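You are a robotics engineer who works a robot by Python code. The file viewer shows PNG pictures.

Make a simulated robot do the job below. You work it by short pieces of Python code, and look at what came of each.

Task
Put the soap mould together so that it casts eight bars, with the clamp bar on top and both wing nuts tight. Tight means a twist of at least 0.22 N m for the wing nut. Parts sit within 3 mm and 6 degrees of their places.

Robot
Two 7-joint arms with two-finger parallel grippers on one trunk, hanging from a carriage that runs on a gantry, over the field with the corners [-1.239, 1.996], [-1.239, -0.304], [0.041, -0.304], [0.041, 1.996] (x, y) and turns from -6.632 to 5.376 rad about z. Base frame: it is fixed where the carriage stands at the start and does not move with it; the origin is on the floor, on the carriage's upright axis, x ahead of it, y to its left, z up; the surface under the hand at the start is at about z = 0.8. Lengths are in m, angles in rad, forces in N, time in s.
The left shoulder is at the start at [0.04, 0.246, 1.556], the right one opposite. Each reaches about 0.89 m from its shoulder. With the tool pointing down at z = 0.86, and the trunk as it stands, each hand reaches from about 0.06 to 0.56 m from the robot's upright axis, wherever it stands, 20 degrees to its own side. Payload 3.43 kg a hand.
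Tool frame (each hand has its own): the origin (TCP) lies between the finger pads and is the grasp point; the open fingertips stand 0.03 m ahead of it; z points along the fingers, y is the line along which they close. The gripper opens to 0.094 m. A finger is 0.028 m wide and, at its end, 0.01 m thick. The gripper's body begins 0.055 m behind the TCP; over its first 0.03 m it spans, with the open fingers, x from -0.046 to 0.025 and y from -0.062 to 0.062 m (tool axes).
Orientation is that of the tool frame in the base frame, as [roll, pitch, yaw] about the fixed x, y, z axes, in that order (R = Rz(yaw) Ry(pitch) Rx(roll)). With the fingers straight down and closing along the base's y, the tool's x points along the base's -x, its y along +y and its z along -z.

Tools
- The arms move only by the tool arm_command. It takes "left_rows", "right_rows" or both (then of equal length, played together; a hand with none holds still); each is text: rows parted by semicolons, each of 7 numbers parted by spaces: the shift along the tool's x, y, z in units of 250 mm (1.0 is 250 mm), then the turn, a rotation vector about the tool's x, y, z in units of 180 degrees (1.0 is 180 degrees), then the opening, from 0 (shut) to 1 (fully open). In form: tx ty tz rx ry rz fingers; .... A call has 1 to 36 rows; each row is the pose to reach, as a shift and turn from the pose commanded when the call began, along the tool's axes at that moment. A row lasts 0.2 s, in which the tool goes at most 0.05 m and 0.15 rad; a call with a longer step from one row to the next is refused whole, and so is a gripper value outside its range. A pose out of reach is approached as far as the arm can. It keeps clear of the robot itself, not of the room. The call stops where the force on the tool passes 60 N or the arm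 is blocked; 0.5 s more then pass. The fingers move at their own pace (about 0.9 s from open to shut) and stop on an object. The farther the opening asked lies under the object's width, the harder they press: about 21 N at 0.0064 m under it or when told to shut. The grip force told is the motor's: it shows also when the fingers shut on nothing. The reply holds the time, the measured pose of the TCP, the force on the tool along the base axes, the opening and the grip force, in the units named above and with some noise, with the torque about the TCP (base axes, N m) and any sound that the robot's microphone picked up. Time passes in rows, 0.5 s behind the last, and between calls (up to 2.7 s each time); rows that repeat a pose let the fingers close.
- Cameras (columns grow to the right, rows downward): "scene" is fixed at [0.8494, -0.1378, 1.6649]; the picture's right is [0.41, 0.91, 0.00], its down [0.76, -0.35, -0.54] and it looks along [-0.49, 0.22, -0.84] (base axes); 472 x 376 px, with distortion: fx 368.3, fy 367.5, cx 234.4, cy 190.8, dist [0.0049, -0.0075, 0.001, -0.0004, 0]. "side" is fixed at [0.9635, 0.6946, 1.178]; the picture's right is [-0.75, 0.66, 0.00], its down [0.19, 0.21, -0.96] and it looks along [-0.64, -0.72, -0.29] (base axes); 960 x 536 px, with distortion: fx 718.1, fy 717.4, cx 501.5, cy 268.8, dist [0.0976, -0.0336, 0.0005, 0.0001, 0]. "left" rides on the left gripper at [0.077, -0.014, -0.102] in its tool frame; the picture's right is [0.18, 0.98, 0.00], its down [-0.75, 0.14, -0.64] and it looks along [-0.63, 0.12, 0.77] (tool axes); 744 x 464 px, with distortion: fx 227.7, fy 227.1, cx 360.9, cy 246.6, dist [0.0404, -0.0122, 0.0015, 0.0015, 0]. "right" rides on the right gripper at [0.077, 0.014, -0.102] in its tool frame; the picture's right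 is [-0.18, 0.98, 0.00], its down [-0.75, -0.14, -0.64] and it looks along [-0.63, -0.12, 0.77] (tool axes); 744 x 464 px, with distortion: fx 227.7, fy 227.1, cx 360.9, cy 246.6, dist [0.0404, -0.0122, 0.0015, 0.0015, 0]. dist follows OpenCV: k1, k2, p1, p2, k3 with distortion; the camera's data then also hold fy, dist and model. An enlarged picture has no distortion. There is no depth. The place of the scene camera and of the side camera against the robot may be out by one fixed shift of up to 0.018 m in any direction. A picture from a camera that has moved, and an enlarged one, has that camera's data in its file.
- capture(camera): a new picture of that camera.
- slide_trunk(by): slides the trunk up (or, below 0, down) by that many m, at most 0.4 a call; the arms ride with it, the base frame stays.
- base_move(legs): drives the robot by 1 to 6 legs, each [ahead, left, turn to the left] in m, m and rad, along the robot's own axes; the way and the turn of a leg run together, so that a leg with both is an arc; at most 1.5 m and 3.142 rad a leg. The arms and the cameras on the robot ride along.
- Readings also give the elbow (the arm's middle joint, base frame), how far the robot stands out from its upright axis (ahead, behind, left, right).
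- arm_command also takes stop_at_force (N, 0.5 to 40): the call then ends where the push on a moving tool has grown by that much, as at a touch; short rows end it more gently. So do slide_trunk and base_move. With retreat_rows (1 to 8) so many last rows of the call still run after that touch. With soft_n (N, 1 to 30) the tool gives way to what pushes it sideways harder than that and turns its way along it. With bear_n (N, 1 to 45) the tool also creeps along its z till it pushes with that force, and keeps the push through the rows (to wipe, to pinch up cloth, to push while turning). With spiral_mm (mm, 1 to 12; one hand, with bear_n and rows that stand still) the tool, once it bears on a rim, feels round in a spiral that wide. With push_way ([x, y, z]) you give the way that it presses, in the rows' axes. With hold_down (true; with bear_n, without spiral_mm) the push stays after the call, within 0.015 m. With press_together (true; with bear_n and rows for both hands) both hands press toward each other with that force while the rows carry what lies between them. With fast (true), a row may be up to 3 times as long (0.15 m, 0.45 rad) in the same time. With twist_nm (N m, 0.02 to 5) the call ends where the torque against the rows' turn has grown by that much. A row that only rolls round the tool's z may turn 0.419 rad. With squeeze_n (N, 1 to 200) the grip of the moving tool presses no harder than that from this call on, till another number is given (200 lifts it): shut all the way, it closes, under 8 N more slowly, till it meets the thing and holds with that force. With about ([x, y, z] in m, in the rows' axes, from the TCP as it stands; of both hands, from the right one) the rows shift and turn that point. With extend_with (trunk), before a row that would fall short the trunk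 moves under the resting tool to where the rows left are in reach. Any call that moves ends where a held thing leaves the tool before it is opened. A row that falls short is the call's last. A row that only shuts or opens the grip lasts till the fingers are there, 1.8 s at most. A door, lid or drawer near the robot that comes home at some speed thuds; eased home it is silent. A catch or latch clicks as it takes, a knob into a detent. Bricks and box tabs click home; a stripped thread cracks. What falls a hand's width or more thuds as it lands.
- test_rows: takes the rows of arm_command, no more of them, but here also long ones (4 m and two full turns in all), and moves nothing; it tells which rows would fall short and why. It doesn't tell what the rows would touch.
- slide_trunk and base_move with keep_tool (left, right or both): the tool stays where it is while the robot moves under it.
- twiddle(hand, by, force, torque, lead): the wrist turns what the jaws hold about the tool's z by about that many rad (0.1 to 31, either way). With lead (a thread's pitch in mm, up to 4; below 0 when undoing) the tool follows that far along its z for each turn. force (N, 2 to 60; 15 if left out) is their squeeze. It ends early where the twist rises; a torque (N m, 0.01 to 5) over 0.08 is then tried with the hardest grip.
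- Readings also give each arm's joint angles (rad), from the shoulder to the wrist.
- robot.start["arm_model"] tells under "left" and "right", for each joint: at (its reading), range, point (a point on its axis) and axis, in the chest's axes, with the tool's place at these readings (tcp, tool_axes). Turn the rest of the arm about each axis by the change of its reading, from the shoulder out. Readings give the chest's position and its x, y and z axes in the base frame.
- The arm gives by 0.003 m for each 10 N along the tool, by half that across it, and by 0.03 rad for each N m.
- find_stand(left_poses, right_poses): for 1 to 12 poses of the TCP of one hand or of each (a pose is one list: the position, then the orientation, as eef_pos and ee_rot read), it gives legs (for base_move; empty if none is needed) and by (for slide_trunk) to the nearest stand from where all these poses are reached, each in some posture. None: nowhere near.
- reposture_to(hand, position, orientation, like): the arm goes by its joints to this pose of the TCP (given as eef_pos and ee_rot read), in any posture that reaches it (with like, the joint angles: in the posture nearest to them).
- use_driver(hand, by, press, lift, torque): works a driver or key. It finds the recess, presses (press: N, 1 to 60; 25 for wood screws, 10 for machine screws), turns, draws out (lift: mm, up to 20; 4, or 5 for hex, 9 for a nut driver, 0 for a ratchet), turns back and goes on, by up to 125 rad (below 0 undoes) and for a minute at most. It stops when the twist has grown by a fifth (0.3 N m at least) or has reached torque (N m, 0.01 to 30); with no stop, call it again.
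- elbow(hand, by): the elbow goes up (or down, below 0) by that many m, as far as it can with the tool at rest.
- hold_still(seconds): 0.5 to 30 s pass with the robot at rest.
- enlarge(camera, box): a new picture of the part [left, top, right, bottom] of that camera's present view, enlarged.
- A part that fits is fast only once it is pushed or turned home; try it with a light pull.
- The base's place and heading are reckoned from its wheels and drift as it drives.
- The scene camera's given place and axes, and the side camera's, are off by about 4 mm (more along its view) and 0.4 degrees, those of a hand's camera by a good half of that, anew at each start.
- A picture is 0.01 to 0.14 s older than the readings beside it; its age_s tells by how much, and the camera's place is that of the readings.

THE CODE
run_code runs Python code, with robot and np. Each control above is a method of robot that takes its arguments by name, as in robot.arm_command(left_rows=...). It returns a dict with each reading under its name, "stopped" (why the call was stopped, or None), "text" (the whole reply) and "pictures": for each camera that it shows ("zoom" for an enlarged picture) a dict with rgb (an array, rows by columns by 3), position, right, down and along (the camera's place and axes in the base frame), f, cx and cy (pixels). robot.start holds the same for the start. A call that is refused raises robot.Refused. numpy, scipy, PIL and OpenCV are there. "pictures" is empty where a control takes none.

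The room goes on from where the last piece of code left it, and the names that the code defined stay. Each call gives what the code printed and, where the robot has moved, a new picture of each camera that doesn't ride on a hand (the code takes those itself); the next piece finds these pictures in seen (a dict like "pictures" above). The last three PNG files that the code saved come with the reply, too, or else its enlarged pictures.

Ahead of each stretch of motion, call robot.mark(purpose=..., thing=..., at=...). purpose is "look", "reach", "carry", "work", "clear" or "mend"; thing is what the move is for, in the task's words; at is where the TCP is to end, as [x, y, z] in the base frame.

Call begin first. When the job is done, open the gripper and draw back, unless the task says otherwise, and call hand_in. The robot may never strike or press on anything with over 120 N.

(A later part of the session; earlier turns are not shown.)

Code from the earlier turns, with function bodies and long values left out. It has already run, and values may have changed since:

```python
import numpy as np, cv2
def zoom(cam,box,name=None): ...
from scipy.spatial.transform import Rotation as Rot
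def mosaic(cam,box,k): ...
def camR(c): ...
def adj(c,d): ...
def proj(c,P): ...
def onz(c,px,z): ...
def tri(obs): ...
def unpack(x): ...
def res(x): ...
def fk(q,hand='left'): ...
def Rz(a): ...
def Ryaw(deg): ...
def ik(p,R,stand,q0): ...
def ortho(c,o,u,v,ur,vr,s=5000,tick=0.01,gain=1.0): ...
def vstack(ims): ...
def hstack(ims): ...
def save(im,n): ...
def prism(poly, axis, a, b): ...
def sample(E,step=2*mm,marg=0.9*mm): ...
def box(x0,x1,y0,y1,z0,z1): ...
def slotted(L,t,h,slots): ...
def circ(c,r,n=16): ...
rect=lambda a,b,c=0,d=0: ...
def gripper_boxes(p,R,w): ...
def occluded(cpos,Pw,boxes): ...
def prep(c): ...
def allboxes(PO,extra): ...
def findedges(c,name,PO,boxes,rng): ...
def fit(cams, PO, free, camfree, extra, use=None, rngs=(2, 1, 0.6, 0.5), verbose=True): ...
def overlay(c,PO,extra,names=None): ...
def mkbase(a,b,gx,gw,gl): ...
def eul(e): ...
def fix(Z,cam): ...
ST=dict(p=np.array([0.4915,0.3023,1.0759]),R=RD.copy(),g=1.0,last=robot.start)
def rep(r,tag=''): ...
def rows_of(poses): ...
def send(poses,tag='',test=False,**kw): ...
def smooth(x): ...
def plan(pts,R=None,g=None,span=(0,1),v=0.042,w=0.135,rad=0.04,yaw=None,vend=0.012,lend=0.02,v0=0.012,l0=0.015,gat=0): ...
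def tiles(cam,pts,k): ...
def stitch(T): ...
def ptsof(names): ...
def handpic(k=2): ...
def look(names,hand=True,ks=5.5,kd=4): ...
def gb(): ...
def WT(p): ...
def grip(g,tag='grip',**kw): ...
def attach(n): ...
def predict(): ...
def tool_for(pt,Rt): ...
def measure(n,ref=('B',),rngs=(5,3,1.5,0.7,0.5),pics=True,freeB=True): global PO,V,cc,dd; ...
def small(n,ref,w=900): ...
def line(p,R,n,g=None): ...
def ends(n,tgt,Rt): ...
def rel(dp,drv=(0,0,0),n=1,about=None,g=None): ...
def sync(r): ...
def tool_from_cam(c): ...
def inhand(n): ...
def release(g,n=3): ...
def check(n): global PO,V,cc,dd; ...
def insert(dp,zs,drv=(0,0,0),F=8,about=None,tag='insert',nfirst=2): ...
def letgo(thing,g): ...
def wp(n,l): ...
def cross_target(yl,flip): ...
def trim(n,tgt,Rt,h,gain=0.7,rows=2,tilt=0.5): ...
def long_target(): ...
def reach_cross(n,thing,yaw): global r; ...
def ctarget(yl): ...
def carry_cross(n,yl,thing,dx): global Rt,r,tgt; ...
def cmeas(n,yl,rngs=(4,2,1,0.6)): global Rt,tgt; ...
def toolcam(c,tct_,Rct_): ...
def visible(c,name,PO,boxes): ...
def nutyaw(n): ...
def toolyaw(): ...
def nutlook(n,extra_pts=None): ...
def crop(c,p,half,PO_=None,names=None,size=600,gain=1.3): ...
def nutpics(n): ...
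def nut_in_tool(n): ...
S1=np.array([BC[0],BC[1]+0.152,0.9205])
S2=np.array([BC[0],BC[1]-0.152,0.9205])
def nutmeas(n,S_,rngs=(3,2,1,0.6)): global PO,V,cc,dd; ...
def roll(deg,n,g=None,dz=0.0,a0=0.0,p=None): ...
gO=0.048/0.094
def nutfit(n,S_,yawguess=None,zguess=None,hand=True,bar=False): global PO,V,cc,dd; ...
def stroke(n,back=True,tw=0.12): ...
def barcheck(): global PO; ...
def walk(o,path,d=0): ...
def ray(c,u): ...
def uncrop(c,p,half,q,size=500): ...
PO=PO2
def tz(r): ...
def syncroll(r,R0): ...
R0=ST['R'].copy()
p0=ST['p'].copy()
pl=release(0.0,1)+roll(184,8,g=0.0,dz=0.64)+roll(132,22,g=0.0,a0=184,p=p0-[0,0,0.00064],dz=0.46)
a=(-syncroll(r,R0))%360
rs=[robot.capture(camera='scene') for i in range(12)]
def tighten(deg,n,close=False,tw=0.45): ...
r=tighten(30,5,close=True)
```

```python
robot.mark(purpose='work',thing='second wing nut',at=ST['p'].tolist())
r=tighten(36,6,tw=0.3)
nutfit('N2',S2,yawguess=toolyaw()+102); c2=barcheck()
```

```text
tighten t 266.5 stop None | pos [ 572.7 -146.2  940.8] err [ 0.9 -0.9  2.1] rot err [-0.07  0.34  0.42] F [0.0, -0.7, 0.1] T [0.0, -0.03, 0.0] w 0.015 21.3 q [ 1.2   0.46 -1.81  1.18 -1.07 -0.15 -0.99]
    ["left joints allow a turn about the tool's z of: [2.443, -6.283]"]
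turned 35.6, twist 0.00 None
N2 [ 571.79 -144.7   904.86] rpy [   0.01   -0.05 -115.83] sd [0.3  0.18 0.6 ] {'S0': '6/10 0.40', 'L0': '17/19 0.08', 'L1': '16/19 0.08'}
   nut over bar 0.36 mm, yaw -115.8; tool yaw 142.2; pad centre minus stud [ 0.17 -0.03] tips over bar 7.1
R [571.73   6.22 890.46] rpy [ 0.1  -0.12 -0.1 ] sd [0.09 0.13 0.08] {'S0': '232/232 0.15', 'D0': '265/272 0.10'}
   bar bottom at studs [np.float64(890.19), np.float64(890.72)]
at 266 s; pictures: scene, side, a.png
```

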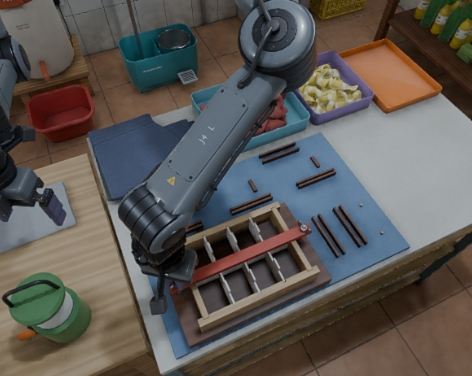

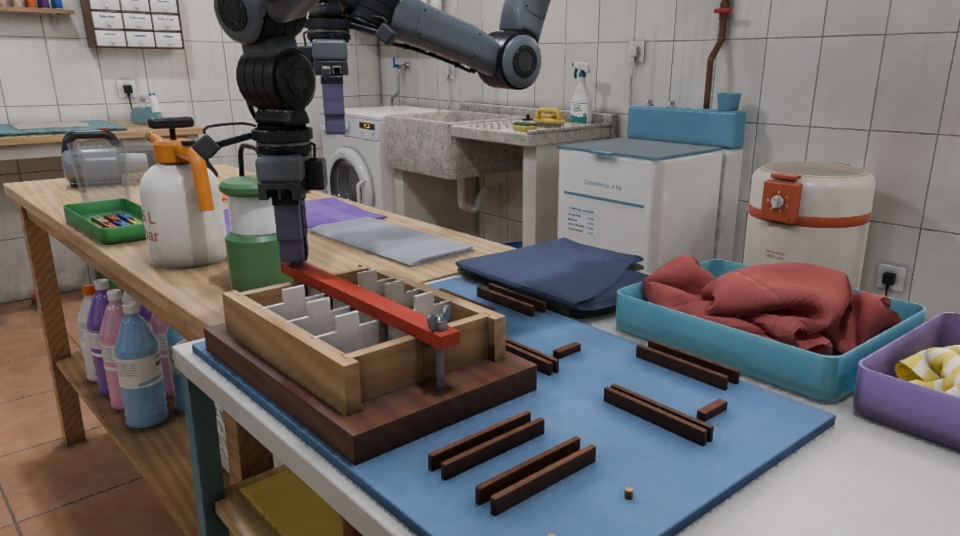

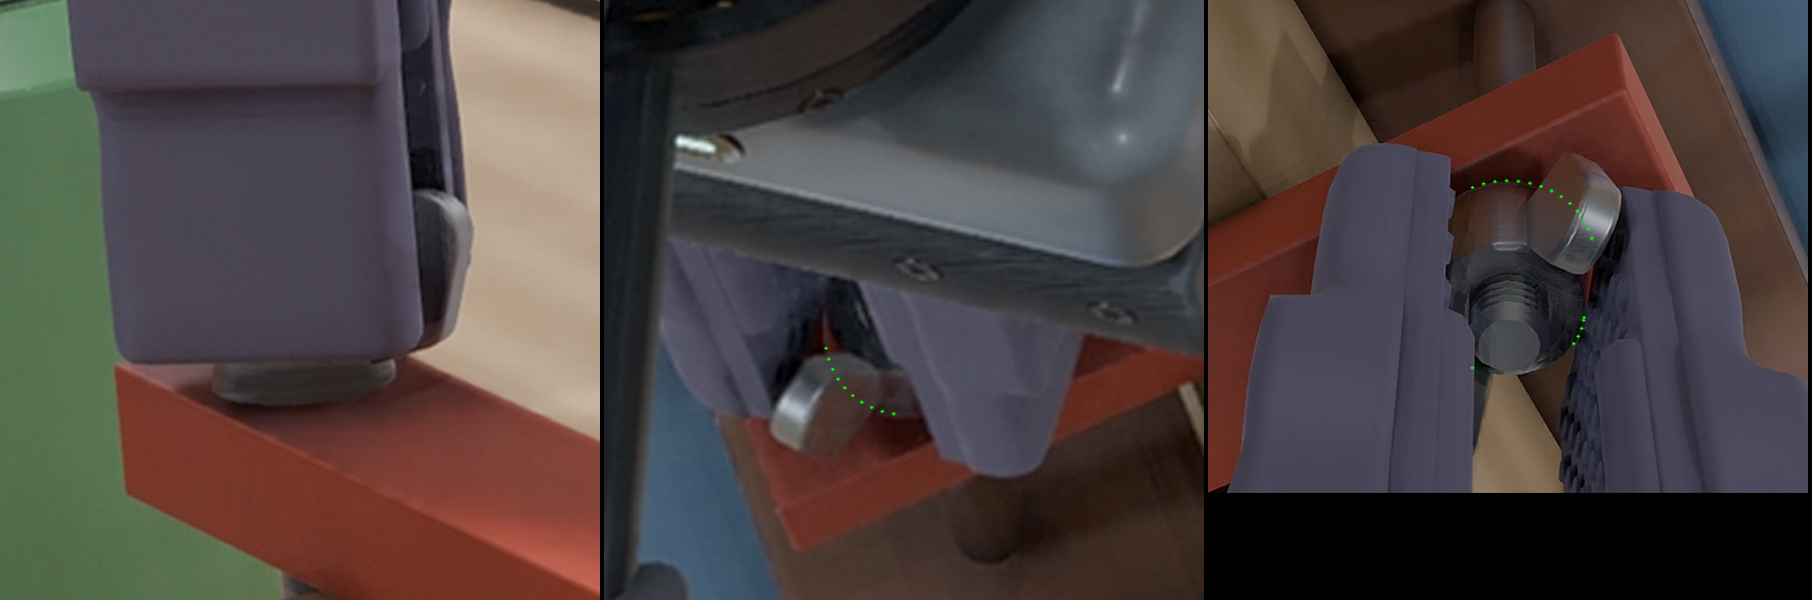

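```python
nutfit('N2',S2,yawguess=toolyaw()-20,zguess=0.9046)
```

```text
N2 [ 572.11 -144.67  905.61] rpy [  0.62  -0.04 127.26] sd [0.14 0.13 0.21] {'S0': '51/51 0.26', 'D0': '23/23 0.12', 'L0': '61/72 0.12', 'L1': '62/73 0.10'}
   nut over bar 1.11 mm, yaw 127.3; tool yaw 142.2; pad centre minus stud [ 0.17 -0.01] tips over bar 7.2
at 266 s; pictures: a.png
```

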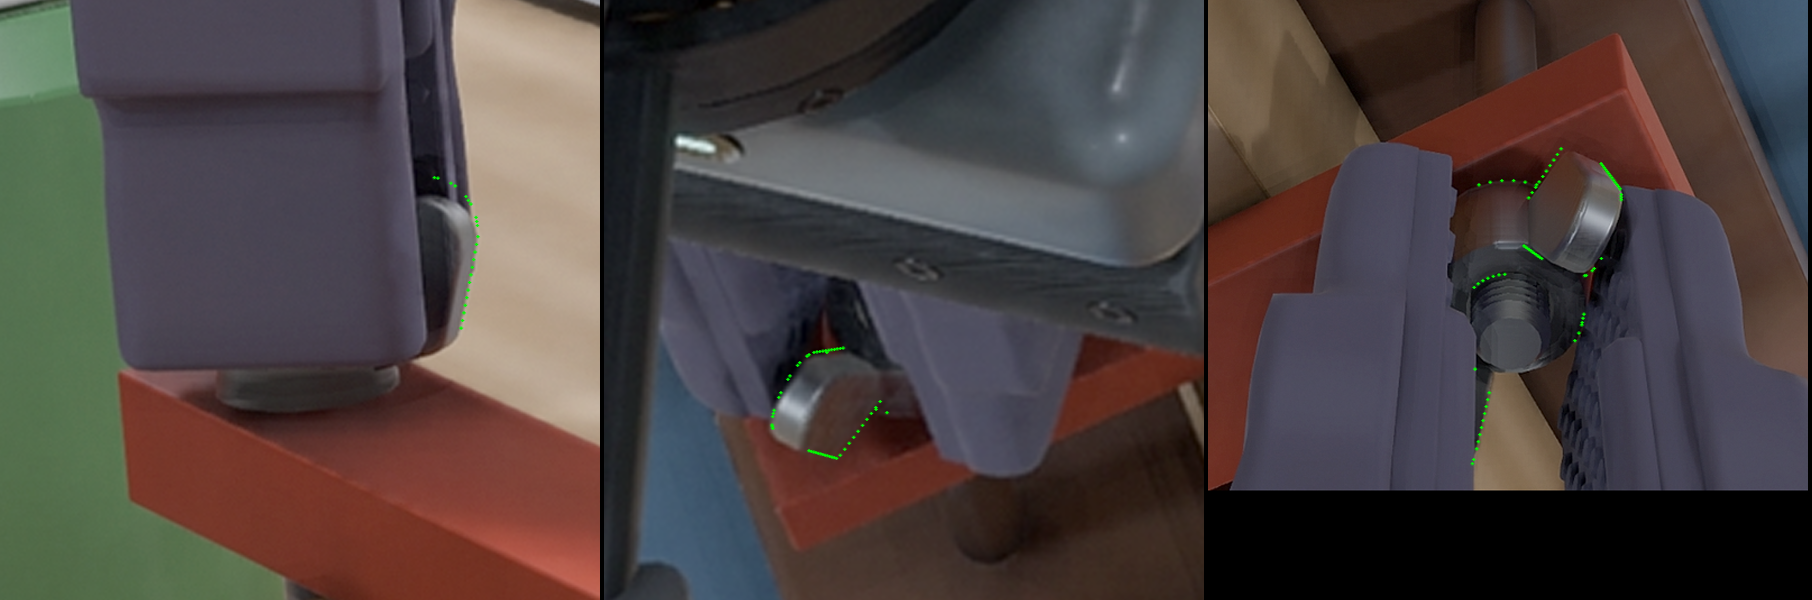

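```python
robot.mark(purpose='work',thing='second wing nut',at=ST['p'].tolist())
r=tighten(80,10,tw=0.4)
nutfit('N2',S2,yawguess=toolyaw()+10,zguess=0.9046); c2=barcheck()
```

```text
tighten t 269.9 stop None | pos [ 570.7 -146.3  942.8] err [-1.1 -1.   4.4] rot err [0.05 0.34 0.84] F [-1.7, -1.0, 3.0] T [0.05, 0.04, 0.27] w 0.015 21.4 q [ 1.38  0.39 -2.17  1.24 -0.88  0.04 -2.19]
    ["left joints allow a turn about the tool's z of: [1.047, -6.283]"]
turned 79.2, twist 0.27 None
N2 [ 572.22 -145.06  904.47] rpy [ 0.02 -0.03 69.84] sd [0.12 0.19 0.15] {'D0': '53/94 0.25', 'L0': '65/95 0.31', 'L1': '56/92 0.25'}
   nut over bar -0.03 mm, yaw 69.8; tool yaw 62.2; pad centre minus stud [-0.18 -1.38] tips over bar 7.9
R [571.81   6.16 890.4 ] rpy [ 0.12 -0.07 -0.07] sd [0.08 0.16 0.08] {'S0': '235/235 0.15', 'D0': '271/272 0.09'}
   bar bottom at studs [np.float64(890.08), np.float64(890.73)]
at 270 s; pictures: scene, side, a.png
```

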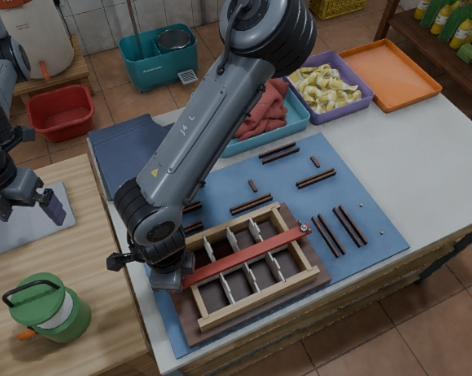

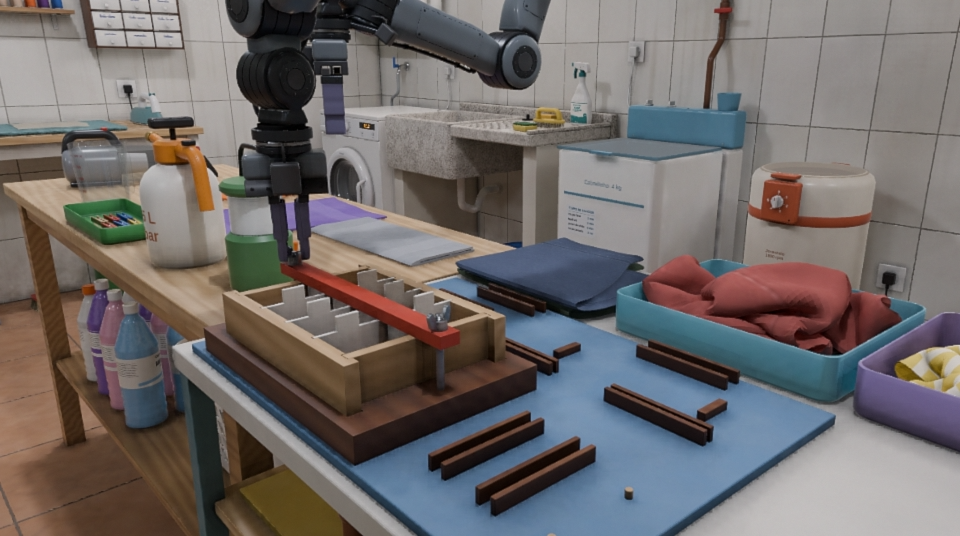

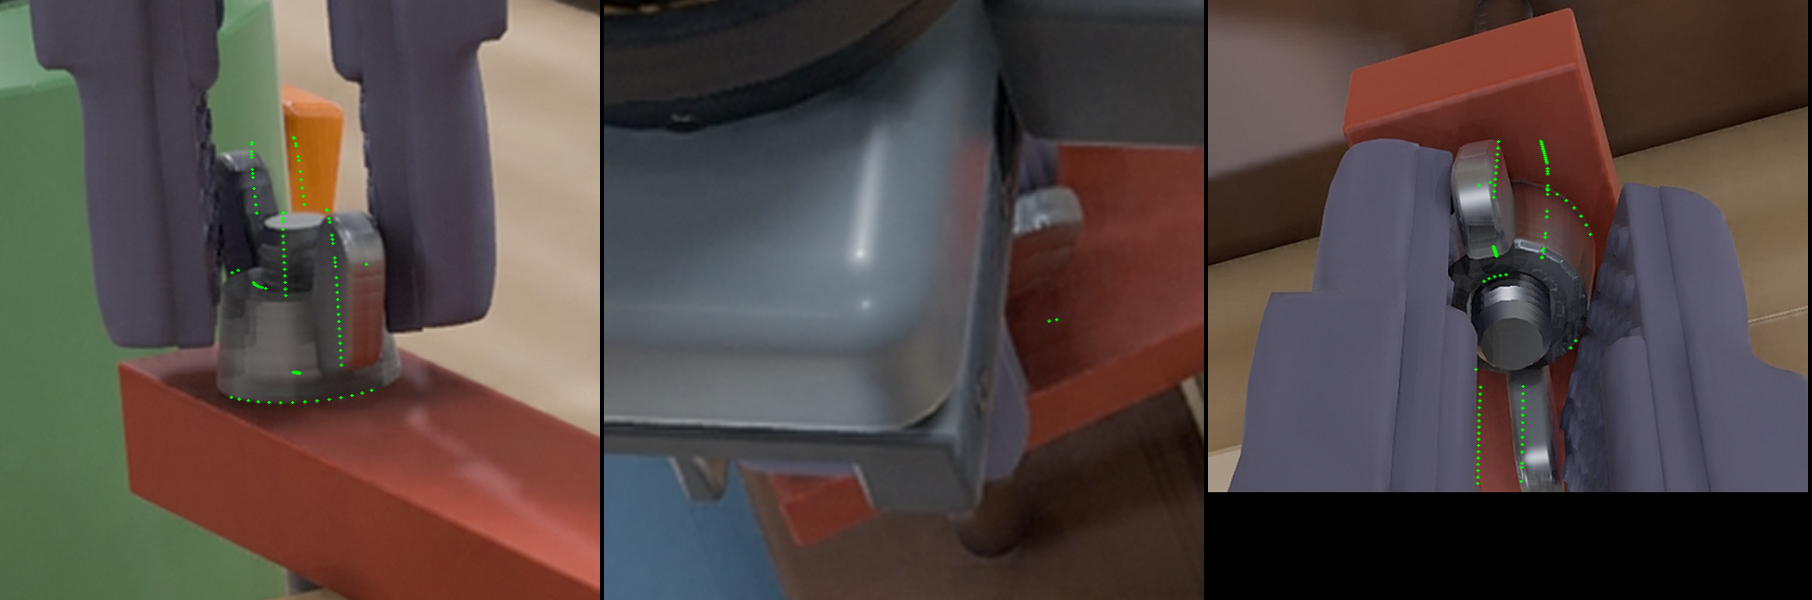

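```python
nutfit('N2',S2,yawguess=toolyaw()+20,zguess=0.9044)
robot.mark(purpose='work',thing='second wing nut',at=ST['p'].tolist())
r=tighten(20,4,tw=0.25); print(r['text'][:330])
nutfit('N2',S2,yawguess=toolyaw()+21,zguess=0.9044); c2=barcheck()
```

```text
N2 [ 572.09 -145.02  904.34] rpy [-0.08 -0.07 84.81] sd [0.1  0.17 0.14] {'D0': '70/73 0.17', 'L0': '43/58 0.13', 'L1': '42/57 0.03'}
   nut over bar -0.16 mm, yaw 84.8; tool yaw 62.2; pad centre minus stud [-0.1  -1.43] tips over bar 7.9
tighten t 271.1 stop None | pos [ 570.5 -146.2  942.7] err [-1.3 -0.9  4.3] rot err [-0.08  0.39  0.84] F [-1.2, -1.3, 2.4] T [0.04, 0.02, 0.39] w 0.0151 20.9 q [ 1.42  0.36 -2.26  1.25 -0.82  0.09 -2.48]
    ["left joints allow a turn about the tool's z of: [0.698, -6.283]"]
turned 19.2, twist 0.39 None
time: 271.1
left_eef_pos: [0.5705, -0.1462, 0.9427]
left_ee_rot: [3.138, -0.006, -2.391]
left_ft_force: [-1.2, -1.3, 2.4]
left_wrist_torque: [0.04, 0.02, 0.39]
left_grip_width: 0.0151
left_grasp_force: 20.9
left_joint angles: [1.422, 0.365, -2.26, 1.25, -0.824, 0.087, -2.484]
left_elbow: [0.4995, 0.0554, 1.4013]
right_eef_pos: [
N2 [ 572.04 -144.98  904.45] rpy [-0.24  0.09 65.28] sd [0.11 0.17 0.15] {'D0': '50/60 0.06', 'L0': '47/63 0.13', 'L1': '43/59 0.05'}
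   nut over bar -0.05 mm, yaw 65.3; tool yaw 42.2; pad centre minus stud [-0.47 -1.09] tips over bar 8.1
R [571.86   6.15 890.37] rpy [ 0.14 -0.08 -0.05] sd [0.08 0.16 0.08] {'S0': '232/232 0.15', 'D0': '265/272 0.09'}
   bar bottom at studs [np.float64(890.01), np.float64(890.73)]
at 271 s; pictures: scene, side, a.png
```

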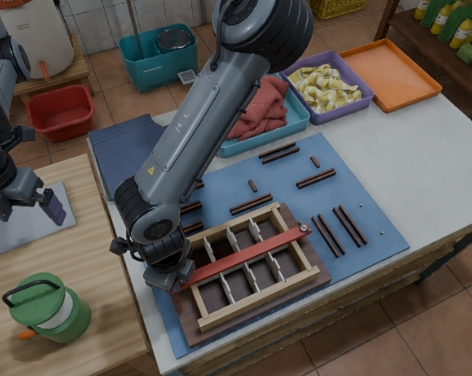

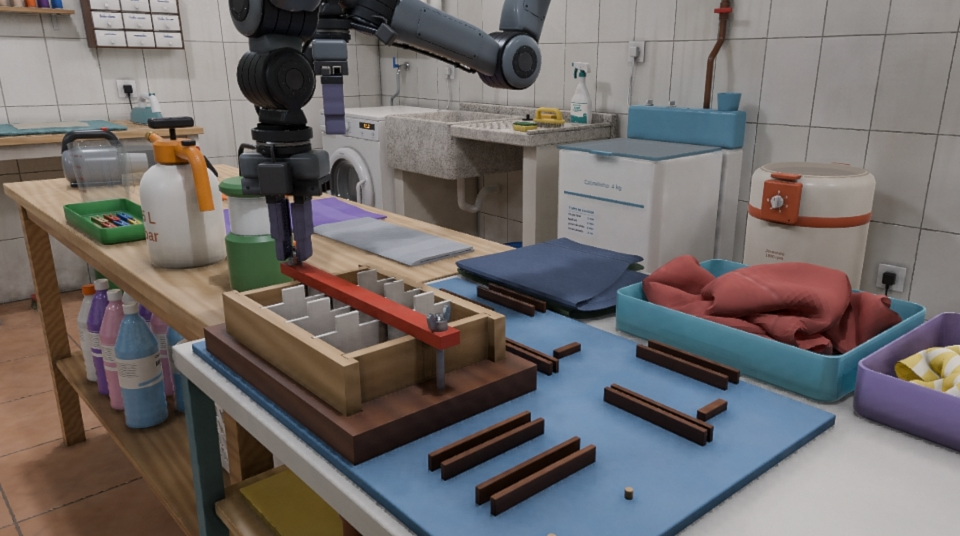

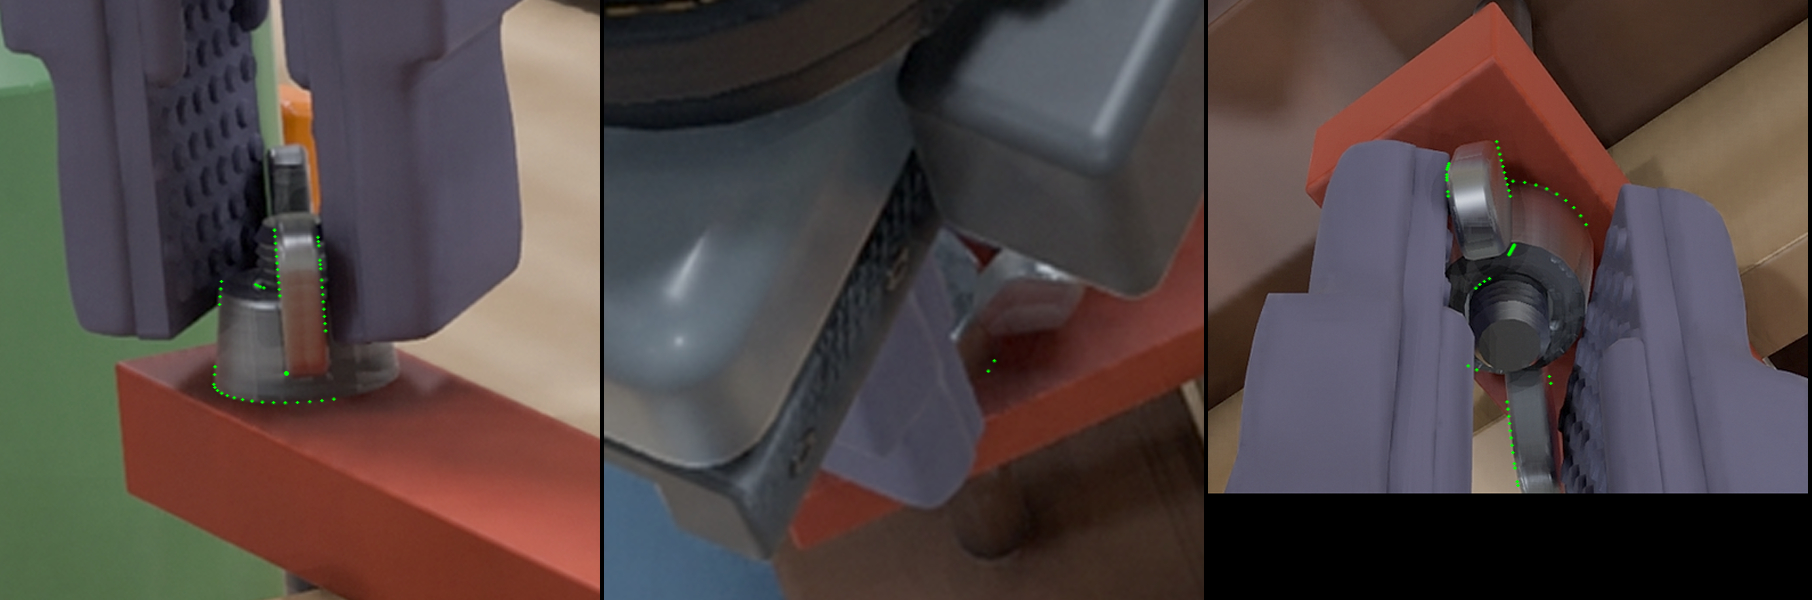

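```python
Vn=nutlook('N1'); Vn.pop('L')
PO,cc,_=fit(Vn,PO,{'N1':np.array([.4e-3,.4e-3,1e-3,.01,.01,.1])},{},gb(),rngs=(2.5,1.5,1,0.6))
y1=nutyaw('N1'); g28=0.028/0.094
robot.mark(purpose='clear',thing='second wing nut',at=(ST['p']+[0,0,0.04]).tolist())
r=send(release(g28,1),'open')
yt=y1-14; dy=(yt-180)-(toolyaw()-360); print(y1,yt,dy)
goal=np.array([0.5720,0.1593,0.9402])
pl=plan([[ST['p'][0],ST['p'][1],0.992],[goal[0],goal[1],0.992],goal],R=Ryaw(yt-180),g=g28,yaw=dy,span=(0.03,0.035),rad=0.025,lend=0.012,l0=0.01)
send(pl,test=True)
robot.mark(purpose='reach',thing='first wing nut',at=goal.tolist())
r=send(pl,'to N1')
nutfit('N1',S1,yawguess=y1,zguess=0.9047)
```

```text
N1 [572.4  159.51 904.36] rpy [-0.4   0.28 21.43] sd [0.12 0.13 0.13] {'S0': '136/143 0.30', 'D0': '111/114 0.17'}
open t 272.1 stop None | pos [ 571.  -147.3  942.7] err [-0.8 -2.   4.3] rot err [0.05 0.51 0.21] F [0.1, 0.1, 0.2] T [-0.05, 0.0, -0.01] w 0.028 0.1 q [ 1.42  0.36 -2.26  1.25 -0.82  0.09 -2.49]
    ["left joints allow a turn about the tool's z of: [0.698, -6.283]"]
21.426267212440276 7.426267212440276 145.26023608911748
24 rows every row is in reach
to N1 t 277.4 stop None | pos [570.8 158.4 942.6] err [-1.2 -0.9  2.4] rot err [0.34 0.28 0.37] F [0.0, 0.9, 0.9] T [0.01, 0.03, -0.02] w 0.028 0.0 q [ 1.2   1.19 -1.96  1.58 -0.84 -0.14 -0.56]
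    ["left joints allow a turn about the tool's z of: [2.618, -3.665]"]
N1 [572.01 158.73 904.78] rpy [ 0.15  0.22 20.18] sd [0.11 0.08 0.15] {'S0': '68/68 0.31', 'D0': '60/62 0.20', 'L0': '120/152 0.11', 'L1': '114/144 0.04'}
   nut over bar 0.28 mm, yaw 20.2; tool yaw -172.6; pad centre minus stud [-0.54  0.45] tips over bar 8.1
at 277 s; pictures: scene, side, a.png
```

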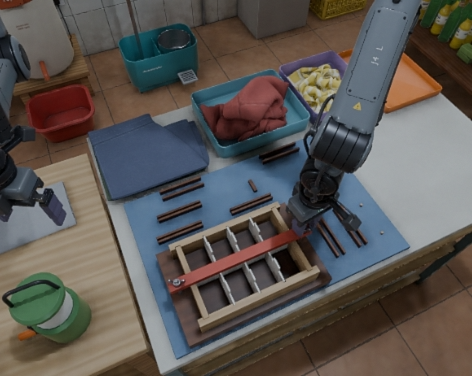

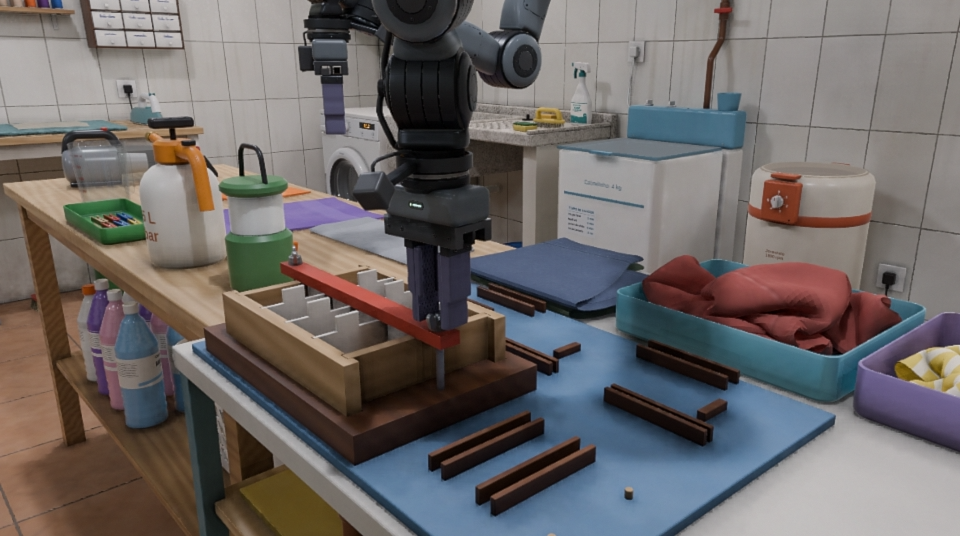

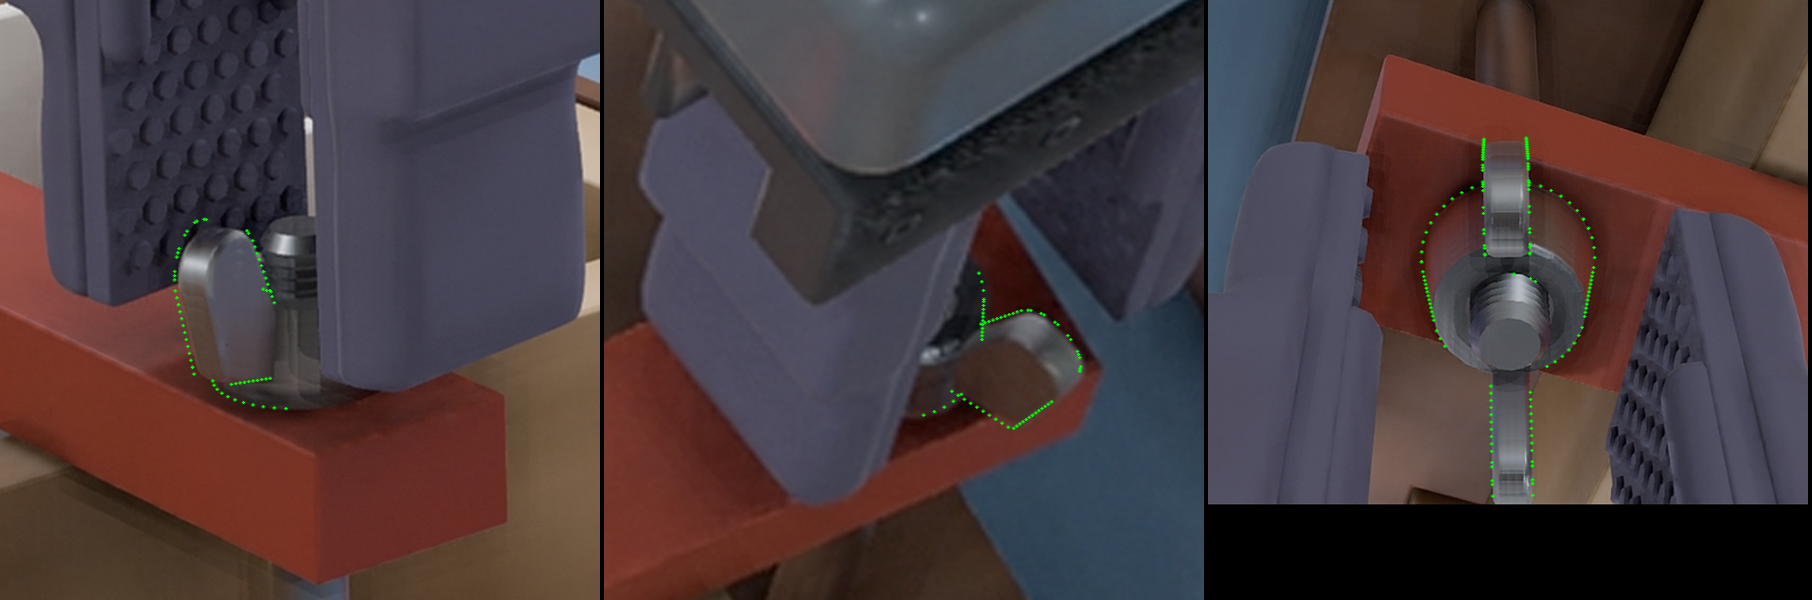

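```python
robot.mark(purpose='work',thing='first wing nut',at=ST['p'].tolist())
r=tighten(70,10,close=True,tw=0.42)
nutfit('N1',S1,yawguess=toolyaw()+20,zguess=0.9045); c2=barcheck()
```

```text
tighten t 279.9 stop stopped in row 6 (left hand): the torque grew by the amount asked; the commanded pose is now the measured one | pos [571.6 158.7 944.1] err [-0.4 -0.6  4.1] rot err [ 0.2  -0.18 40.57] F [0.8, -1.0, 0.9] T [0.0, -0.04, -0.05] w 0.0142 20.7 q [ 1.23  1.19 -2.    1.59 -0.83 -0.14 -1.07]
    ["left joints allow a turn about the tool's z of: [2.094, -4.189]", 'stopped in row 6 (left hand): the torque grew by the amount asked; the commanded pose is now the measured one']
turned 29.4, twist -0.05 None
N1 [571.87 159.06 903.93] rpy [ -0.45  -0.13 178.55] sd [0.18 0.12 0.28] {'S0': '42/42 0.17', 'D0': '21/22 0.34', 'L0': '41/62 0.15', 'L1': '38/60 0.05'}
   nut over bar -0.57 mm, yaw 178.5; tool yaw 158.0; pad centre minus stud [ 0.05 -0.33] tips over bar 9.2
R [571.96   6.43 890.46] rpy [ 0.12 -0.12 -0.03] sd [0.08 0.16 0.08] {'S0': '254/254 0.17', 'D0': '273/276 0.12'}
   bar bottom at studs [np.float64(890.15), np.float64(890.78)]
at 280 s; pictures: scene, side, a.png
```

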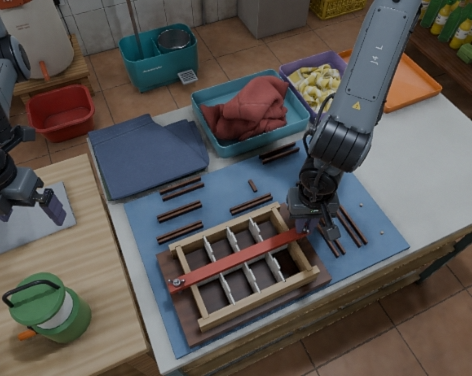

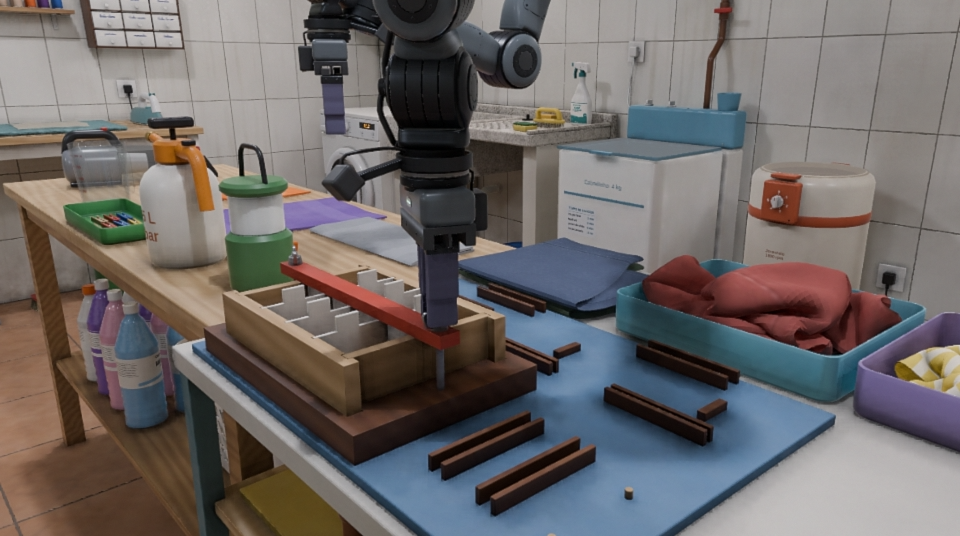

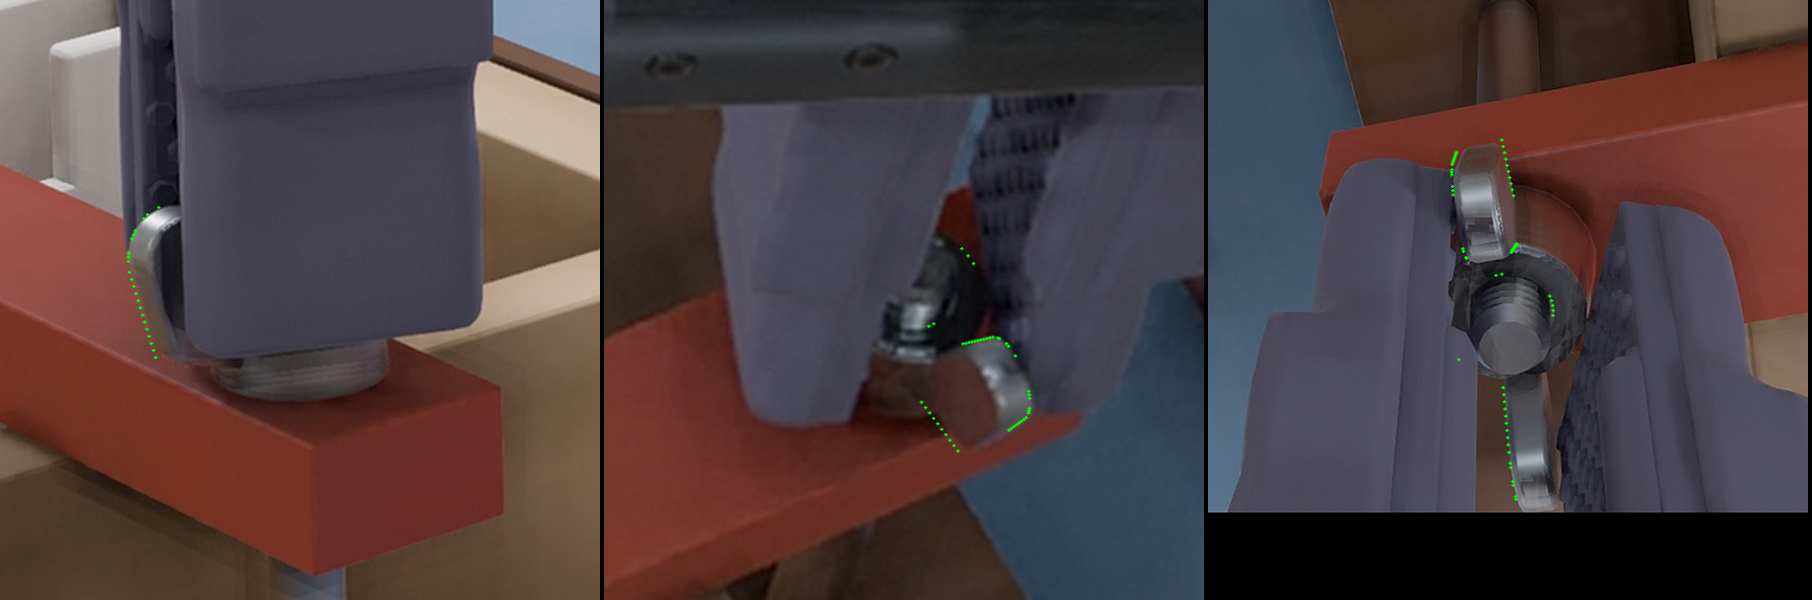

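```python
robot.mark(purpose='work',thing='first wing nut',at=ST['p'].tolist())
r=tighten(4,2,tw=0.7); print(r['text'][:330])
nutfit('N1',S1,yawguess=toolyaw()+22,zguess=0.9043); c2=barcheck()
```

```text
tighten t 280.6 stop None | pos [571.7 158.7 944.1] err [-0.3 -0.6  4. ] rot err [ 0.21 -0.04  1.25] F [-0.5, 0.0, 3.4] T [-0.03, 0.04, 0.5] w 0.0146 20.7 q [ 1.23  1.19 -2.    1.59 -0.82 -0.14 -1.12]
    ["left joints allow a turn about the tool's z of: [1.92, -4.189]"]
turned 2.8, twist 0.50 None
time: 280.6
left_eef_pos: [0.5717, 0.1587, 0.9441]
left_ee_rot: [-3.138, 0.001, -0.432]
left_ft_force: [-0.5, 0.0, 3.4]
left_wrist_torque: [-0.03, 0.04, 0.5]
left_grip_width: 0.0146
left_grasp_force: 20.7
left_joint angles: [1.23, 1.19, -2.004, 1.59, -0.824, -0.141, -1.115]
left_elbow: [0.4446, 0.3234, 1.4062]
right_eef_pos: [0.
N1 [571.87 159.08 904.07] rpy [ -0.37  -0.1  177.9 ] sd [0.18 0.12 0.31] {'S0': '40/40 0.20', 'D0': '20/21 0.24', 'L0': '36/48 0.19', 'L1': '35/53 0.04'}
   nut over bar -0.43 mm, yaw 177.9; tool yaw 154.0; pad centre minus stud [ 0.16 -0.35] tips over bar 9.2
R [571.97   6.46 890.46] rpy [ 0.13 -0.15 -0.05] sd [0.08 0.16 0.08] {'S0': '253/254 0.17', 'D0': '271/275 0.11'}
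   bar bottom at studs [np.float64(890.12), np.float64(890.8)]
at 281 s; pictures: scene, side, a.png
```

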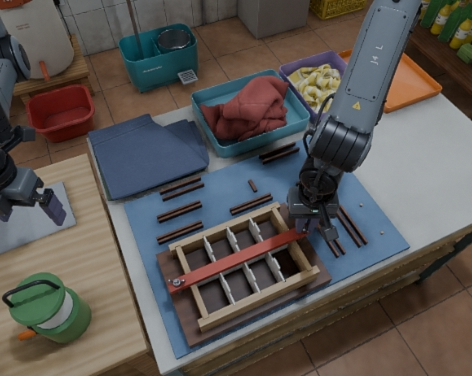

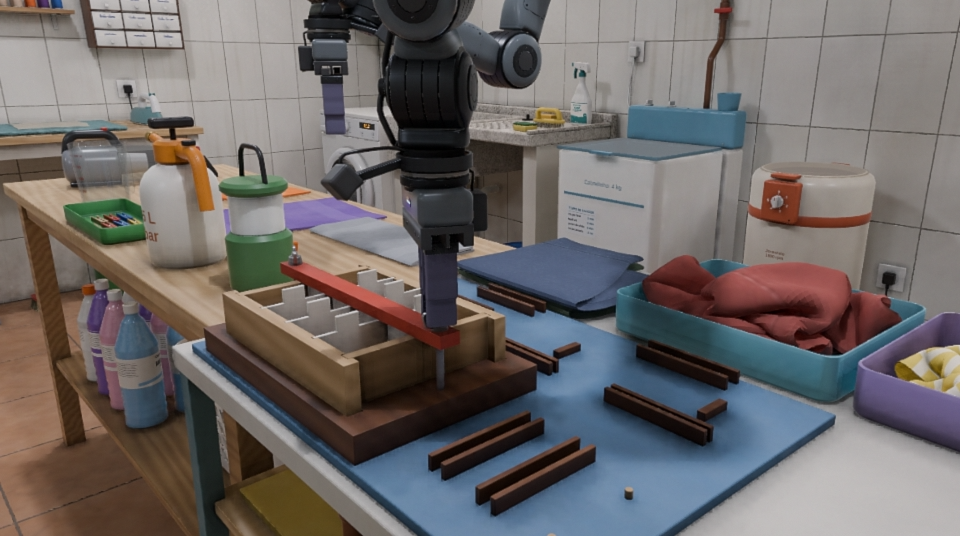

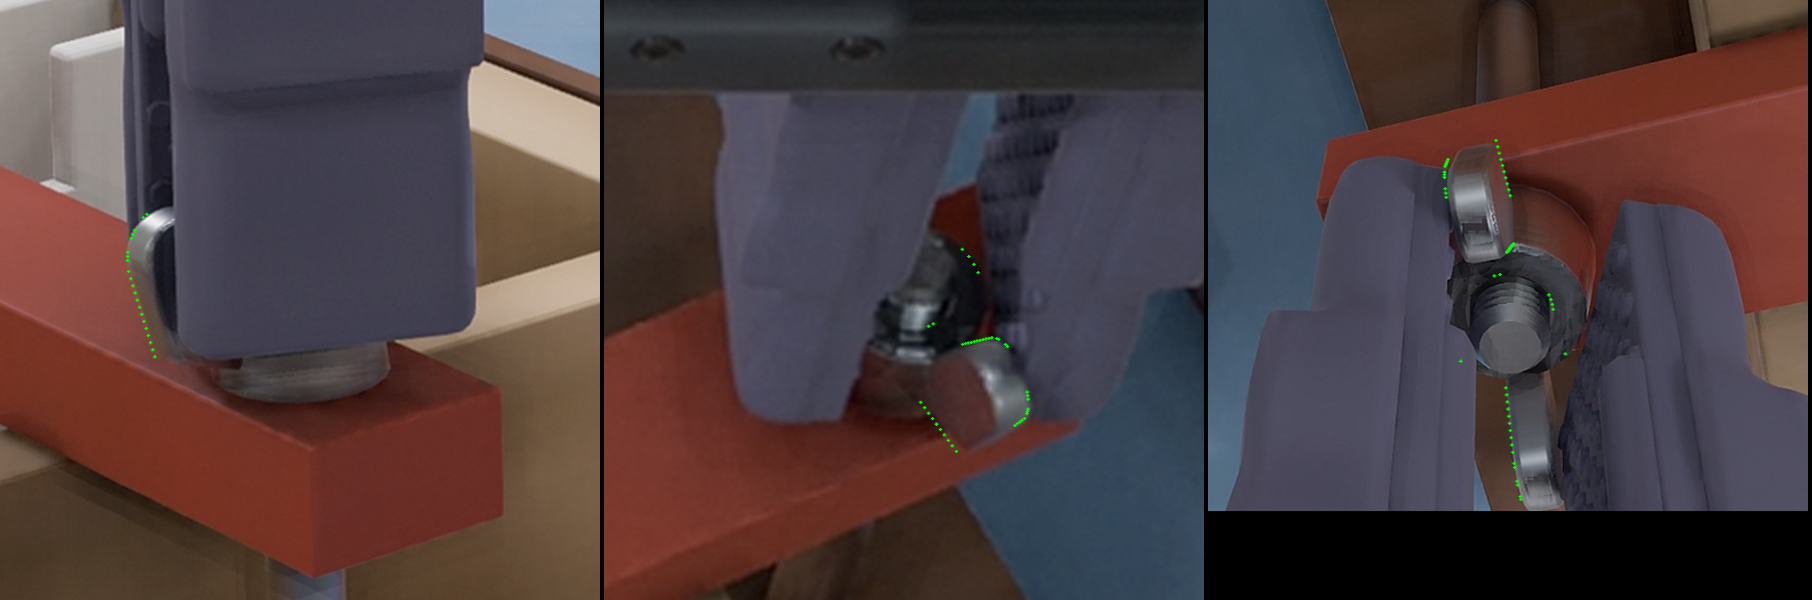

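```python
goal=np.array([0.45,0.28,1.10])
robot.mark(purpose='clear',thing='soap mould',at=goal.tolist())
r=send(release(g28,1),'open')
pl=plan([[ST['p'][0],ST['p'][1],1.01],goal],g=1.0,gat=0.035,rad=0.04)
send(pl,test=True)
r=send(pl,'clear')
names=['W1','W2','E1','E2','LD','C1','C2','C3','R','N1','N2']
P_before={k:[v[0],v[1].copy(),v[2].copy()] for k,v in PO.items()}
V=look(names+['B'],hand=False,kd=5)
PO,cc,_=fit(V,PO,{n:np.array([1e-3]*3+[.01,.01,.01 if n[0]!='N' else .1]) for n in names+['B']},{},gb(),rngs=(2,1,0.6,0.5))
tb,Rb=PO['B'][1:]
for n in names: print(n,np.round(Rb.T@(PO[n][1]-tb)*1e3,1),np.round(Rot.from_matrix(Rb.T@PO[n][2]).as_euler('xyz',degrees=True),1))
save(cc['S'][0]['rgb'],'a.png'); save(cc['D'][0]['rgb'],'b.png')
```

```text
open t 281.4 stop None | pos [569.1 158.2 942.6] err [-2.9 -1.1  2.5] rot err [ 0.16 -0.14  0.1 ] F [0.1, 0.4, 0.2] T [-0.02, 0.0, -0.01] w 0.0275 0.0 q [ 1.23  1.19 -2.01  1.59 -0.82 -0.14 -1.13]
    ["left joints allow a turn about the tool's z of: [1.92, -4.189]"]
10 rows every row is in reach
clear t 283.9 stop None | pos [ 449.1  277.2 1103.5] err [-0.9 -2.8  3.5] rot err [ 0.21 -0.29  0.1 ] F [-0.4, -1.1, -0.2] T [-0.04, -0.01, 0.02] w 0.0935 0.2 q [ 1.41  1.94 -1.82  2.2  -1.21 -0.19 -1.29]
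    ["left joints allow a turn about the tool's z of: [1.745, -4.189]"]
W1 [482.2    7.04 832.46] rpy [-0.01 -0.01 -0.05] sd [0.2  0.08 0.07] {'S0': '400/413 0.10', 'D0': '294/308 0.06'}
W2 [662.47   6.22 832.44] rpy [ -0.04  -0.09 179.94] sd [0.14 0.11 0.07] {'S0': '263/288 0.16', 'D0': '318/318 0.04'}
E1 [572.52 128.36 840.37] rpy [  0.03  -0.63 -90.18] sd [0.17 0.31 0.07] {'S0': '98/98 0.11', 'D0': '74/74 0.05'}
E2 [ 573.2  -114.97  840.35] rpy [ 0.02  0.09 89.69] sd [0.19 0.26 0.09] {'S0': '107/107 0.19', 'D0': '78/81 0.12'}
LD [571.79   6.81 840.53] rpy [0.02 0.47 0.08] sd [0.54 0.86 0.74] {'D0': '25/25 0.04'}
C1 [572.93 -51.82 840.38] rpy [-0.03  0.18 89.71] sd [0.12 0.28 0.06] {'S0': '204/209 0.14', 'D0': '164/168 0.11'}
C2 [572.76   6.73 840.39] rpy [-0.02  0.02 89.53] sd [0.12 0.29 0.06] {'S0': '186/187 0.14', 'D0': '160/170 0.10'}
C3 [572.01  65.78 840.4 ] rpy [-0.02 -0.31 89.73] sd [0.12 0.26 0.06] {'S0': '186/187 0.10', 'D0': '159/172 0.09'}
R [571.91   6.43 890.38] rpy [ 0.06 -0.16  0.02] sd [0.08 0.13 0.07] {'S0': '289/289 0.17', 'D0': '293/296 0.08'}
N1 [572.1  159.16 904.24] rpy [ -0.51  -0.14 178.04] sd [0.12 0.14 0.14] {'S0': '135/139 0.37', 'D0': '105/112 0.16'}
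N2 [ 571.97 -145.06  904.42] rpy [-0.1  -0.01 64.81] sd [0.11 0.15 0.13] {'S0': '161/167 0.32', 'D0': '123/127 0.11'}
B [572.09   7.26 840.47] rpy [-0.01 -0.01 -0.04] sd [0.05 0.07 0.09] {'S0': '343/358 0.05', 'D0': '287/289 0.06'}
W1 [-89.9  -0.3  -8. ] [-0. -0. -0.]
W2 [90.4 -1.  -8. ] [ -0.   -0.1 180. ]
E1 [  0.4 121.1  -0.1] [  0.   -0.6 -90.1]
E2 [   1.2 -122.2   -0.1] [ 0.   0.1 89.7]
LD [-0.3 -0.4  0.1] [0.  0.5 0.1]
C1 [  0.9 -59.1  -0.1] [-0.   0.2 89.7]
C2 [ 0.7 -0.5 -0.1] [-0.   0.  89.6]
C3 [-0.1 58.5 -0.1] [-0.  -0.3 89.8]
R [-0.2 -0.8 49.9] [ 0.1 -0.1  0.1]
N1 [ -0.1 151.9  63.8] [ -0.5  -0.1 178.1]
N2 [  -0.  -152.3   63.9] [-0.1 -0.  64.8]
at 284 s; pictures: scene, side, a.png, b.png
```

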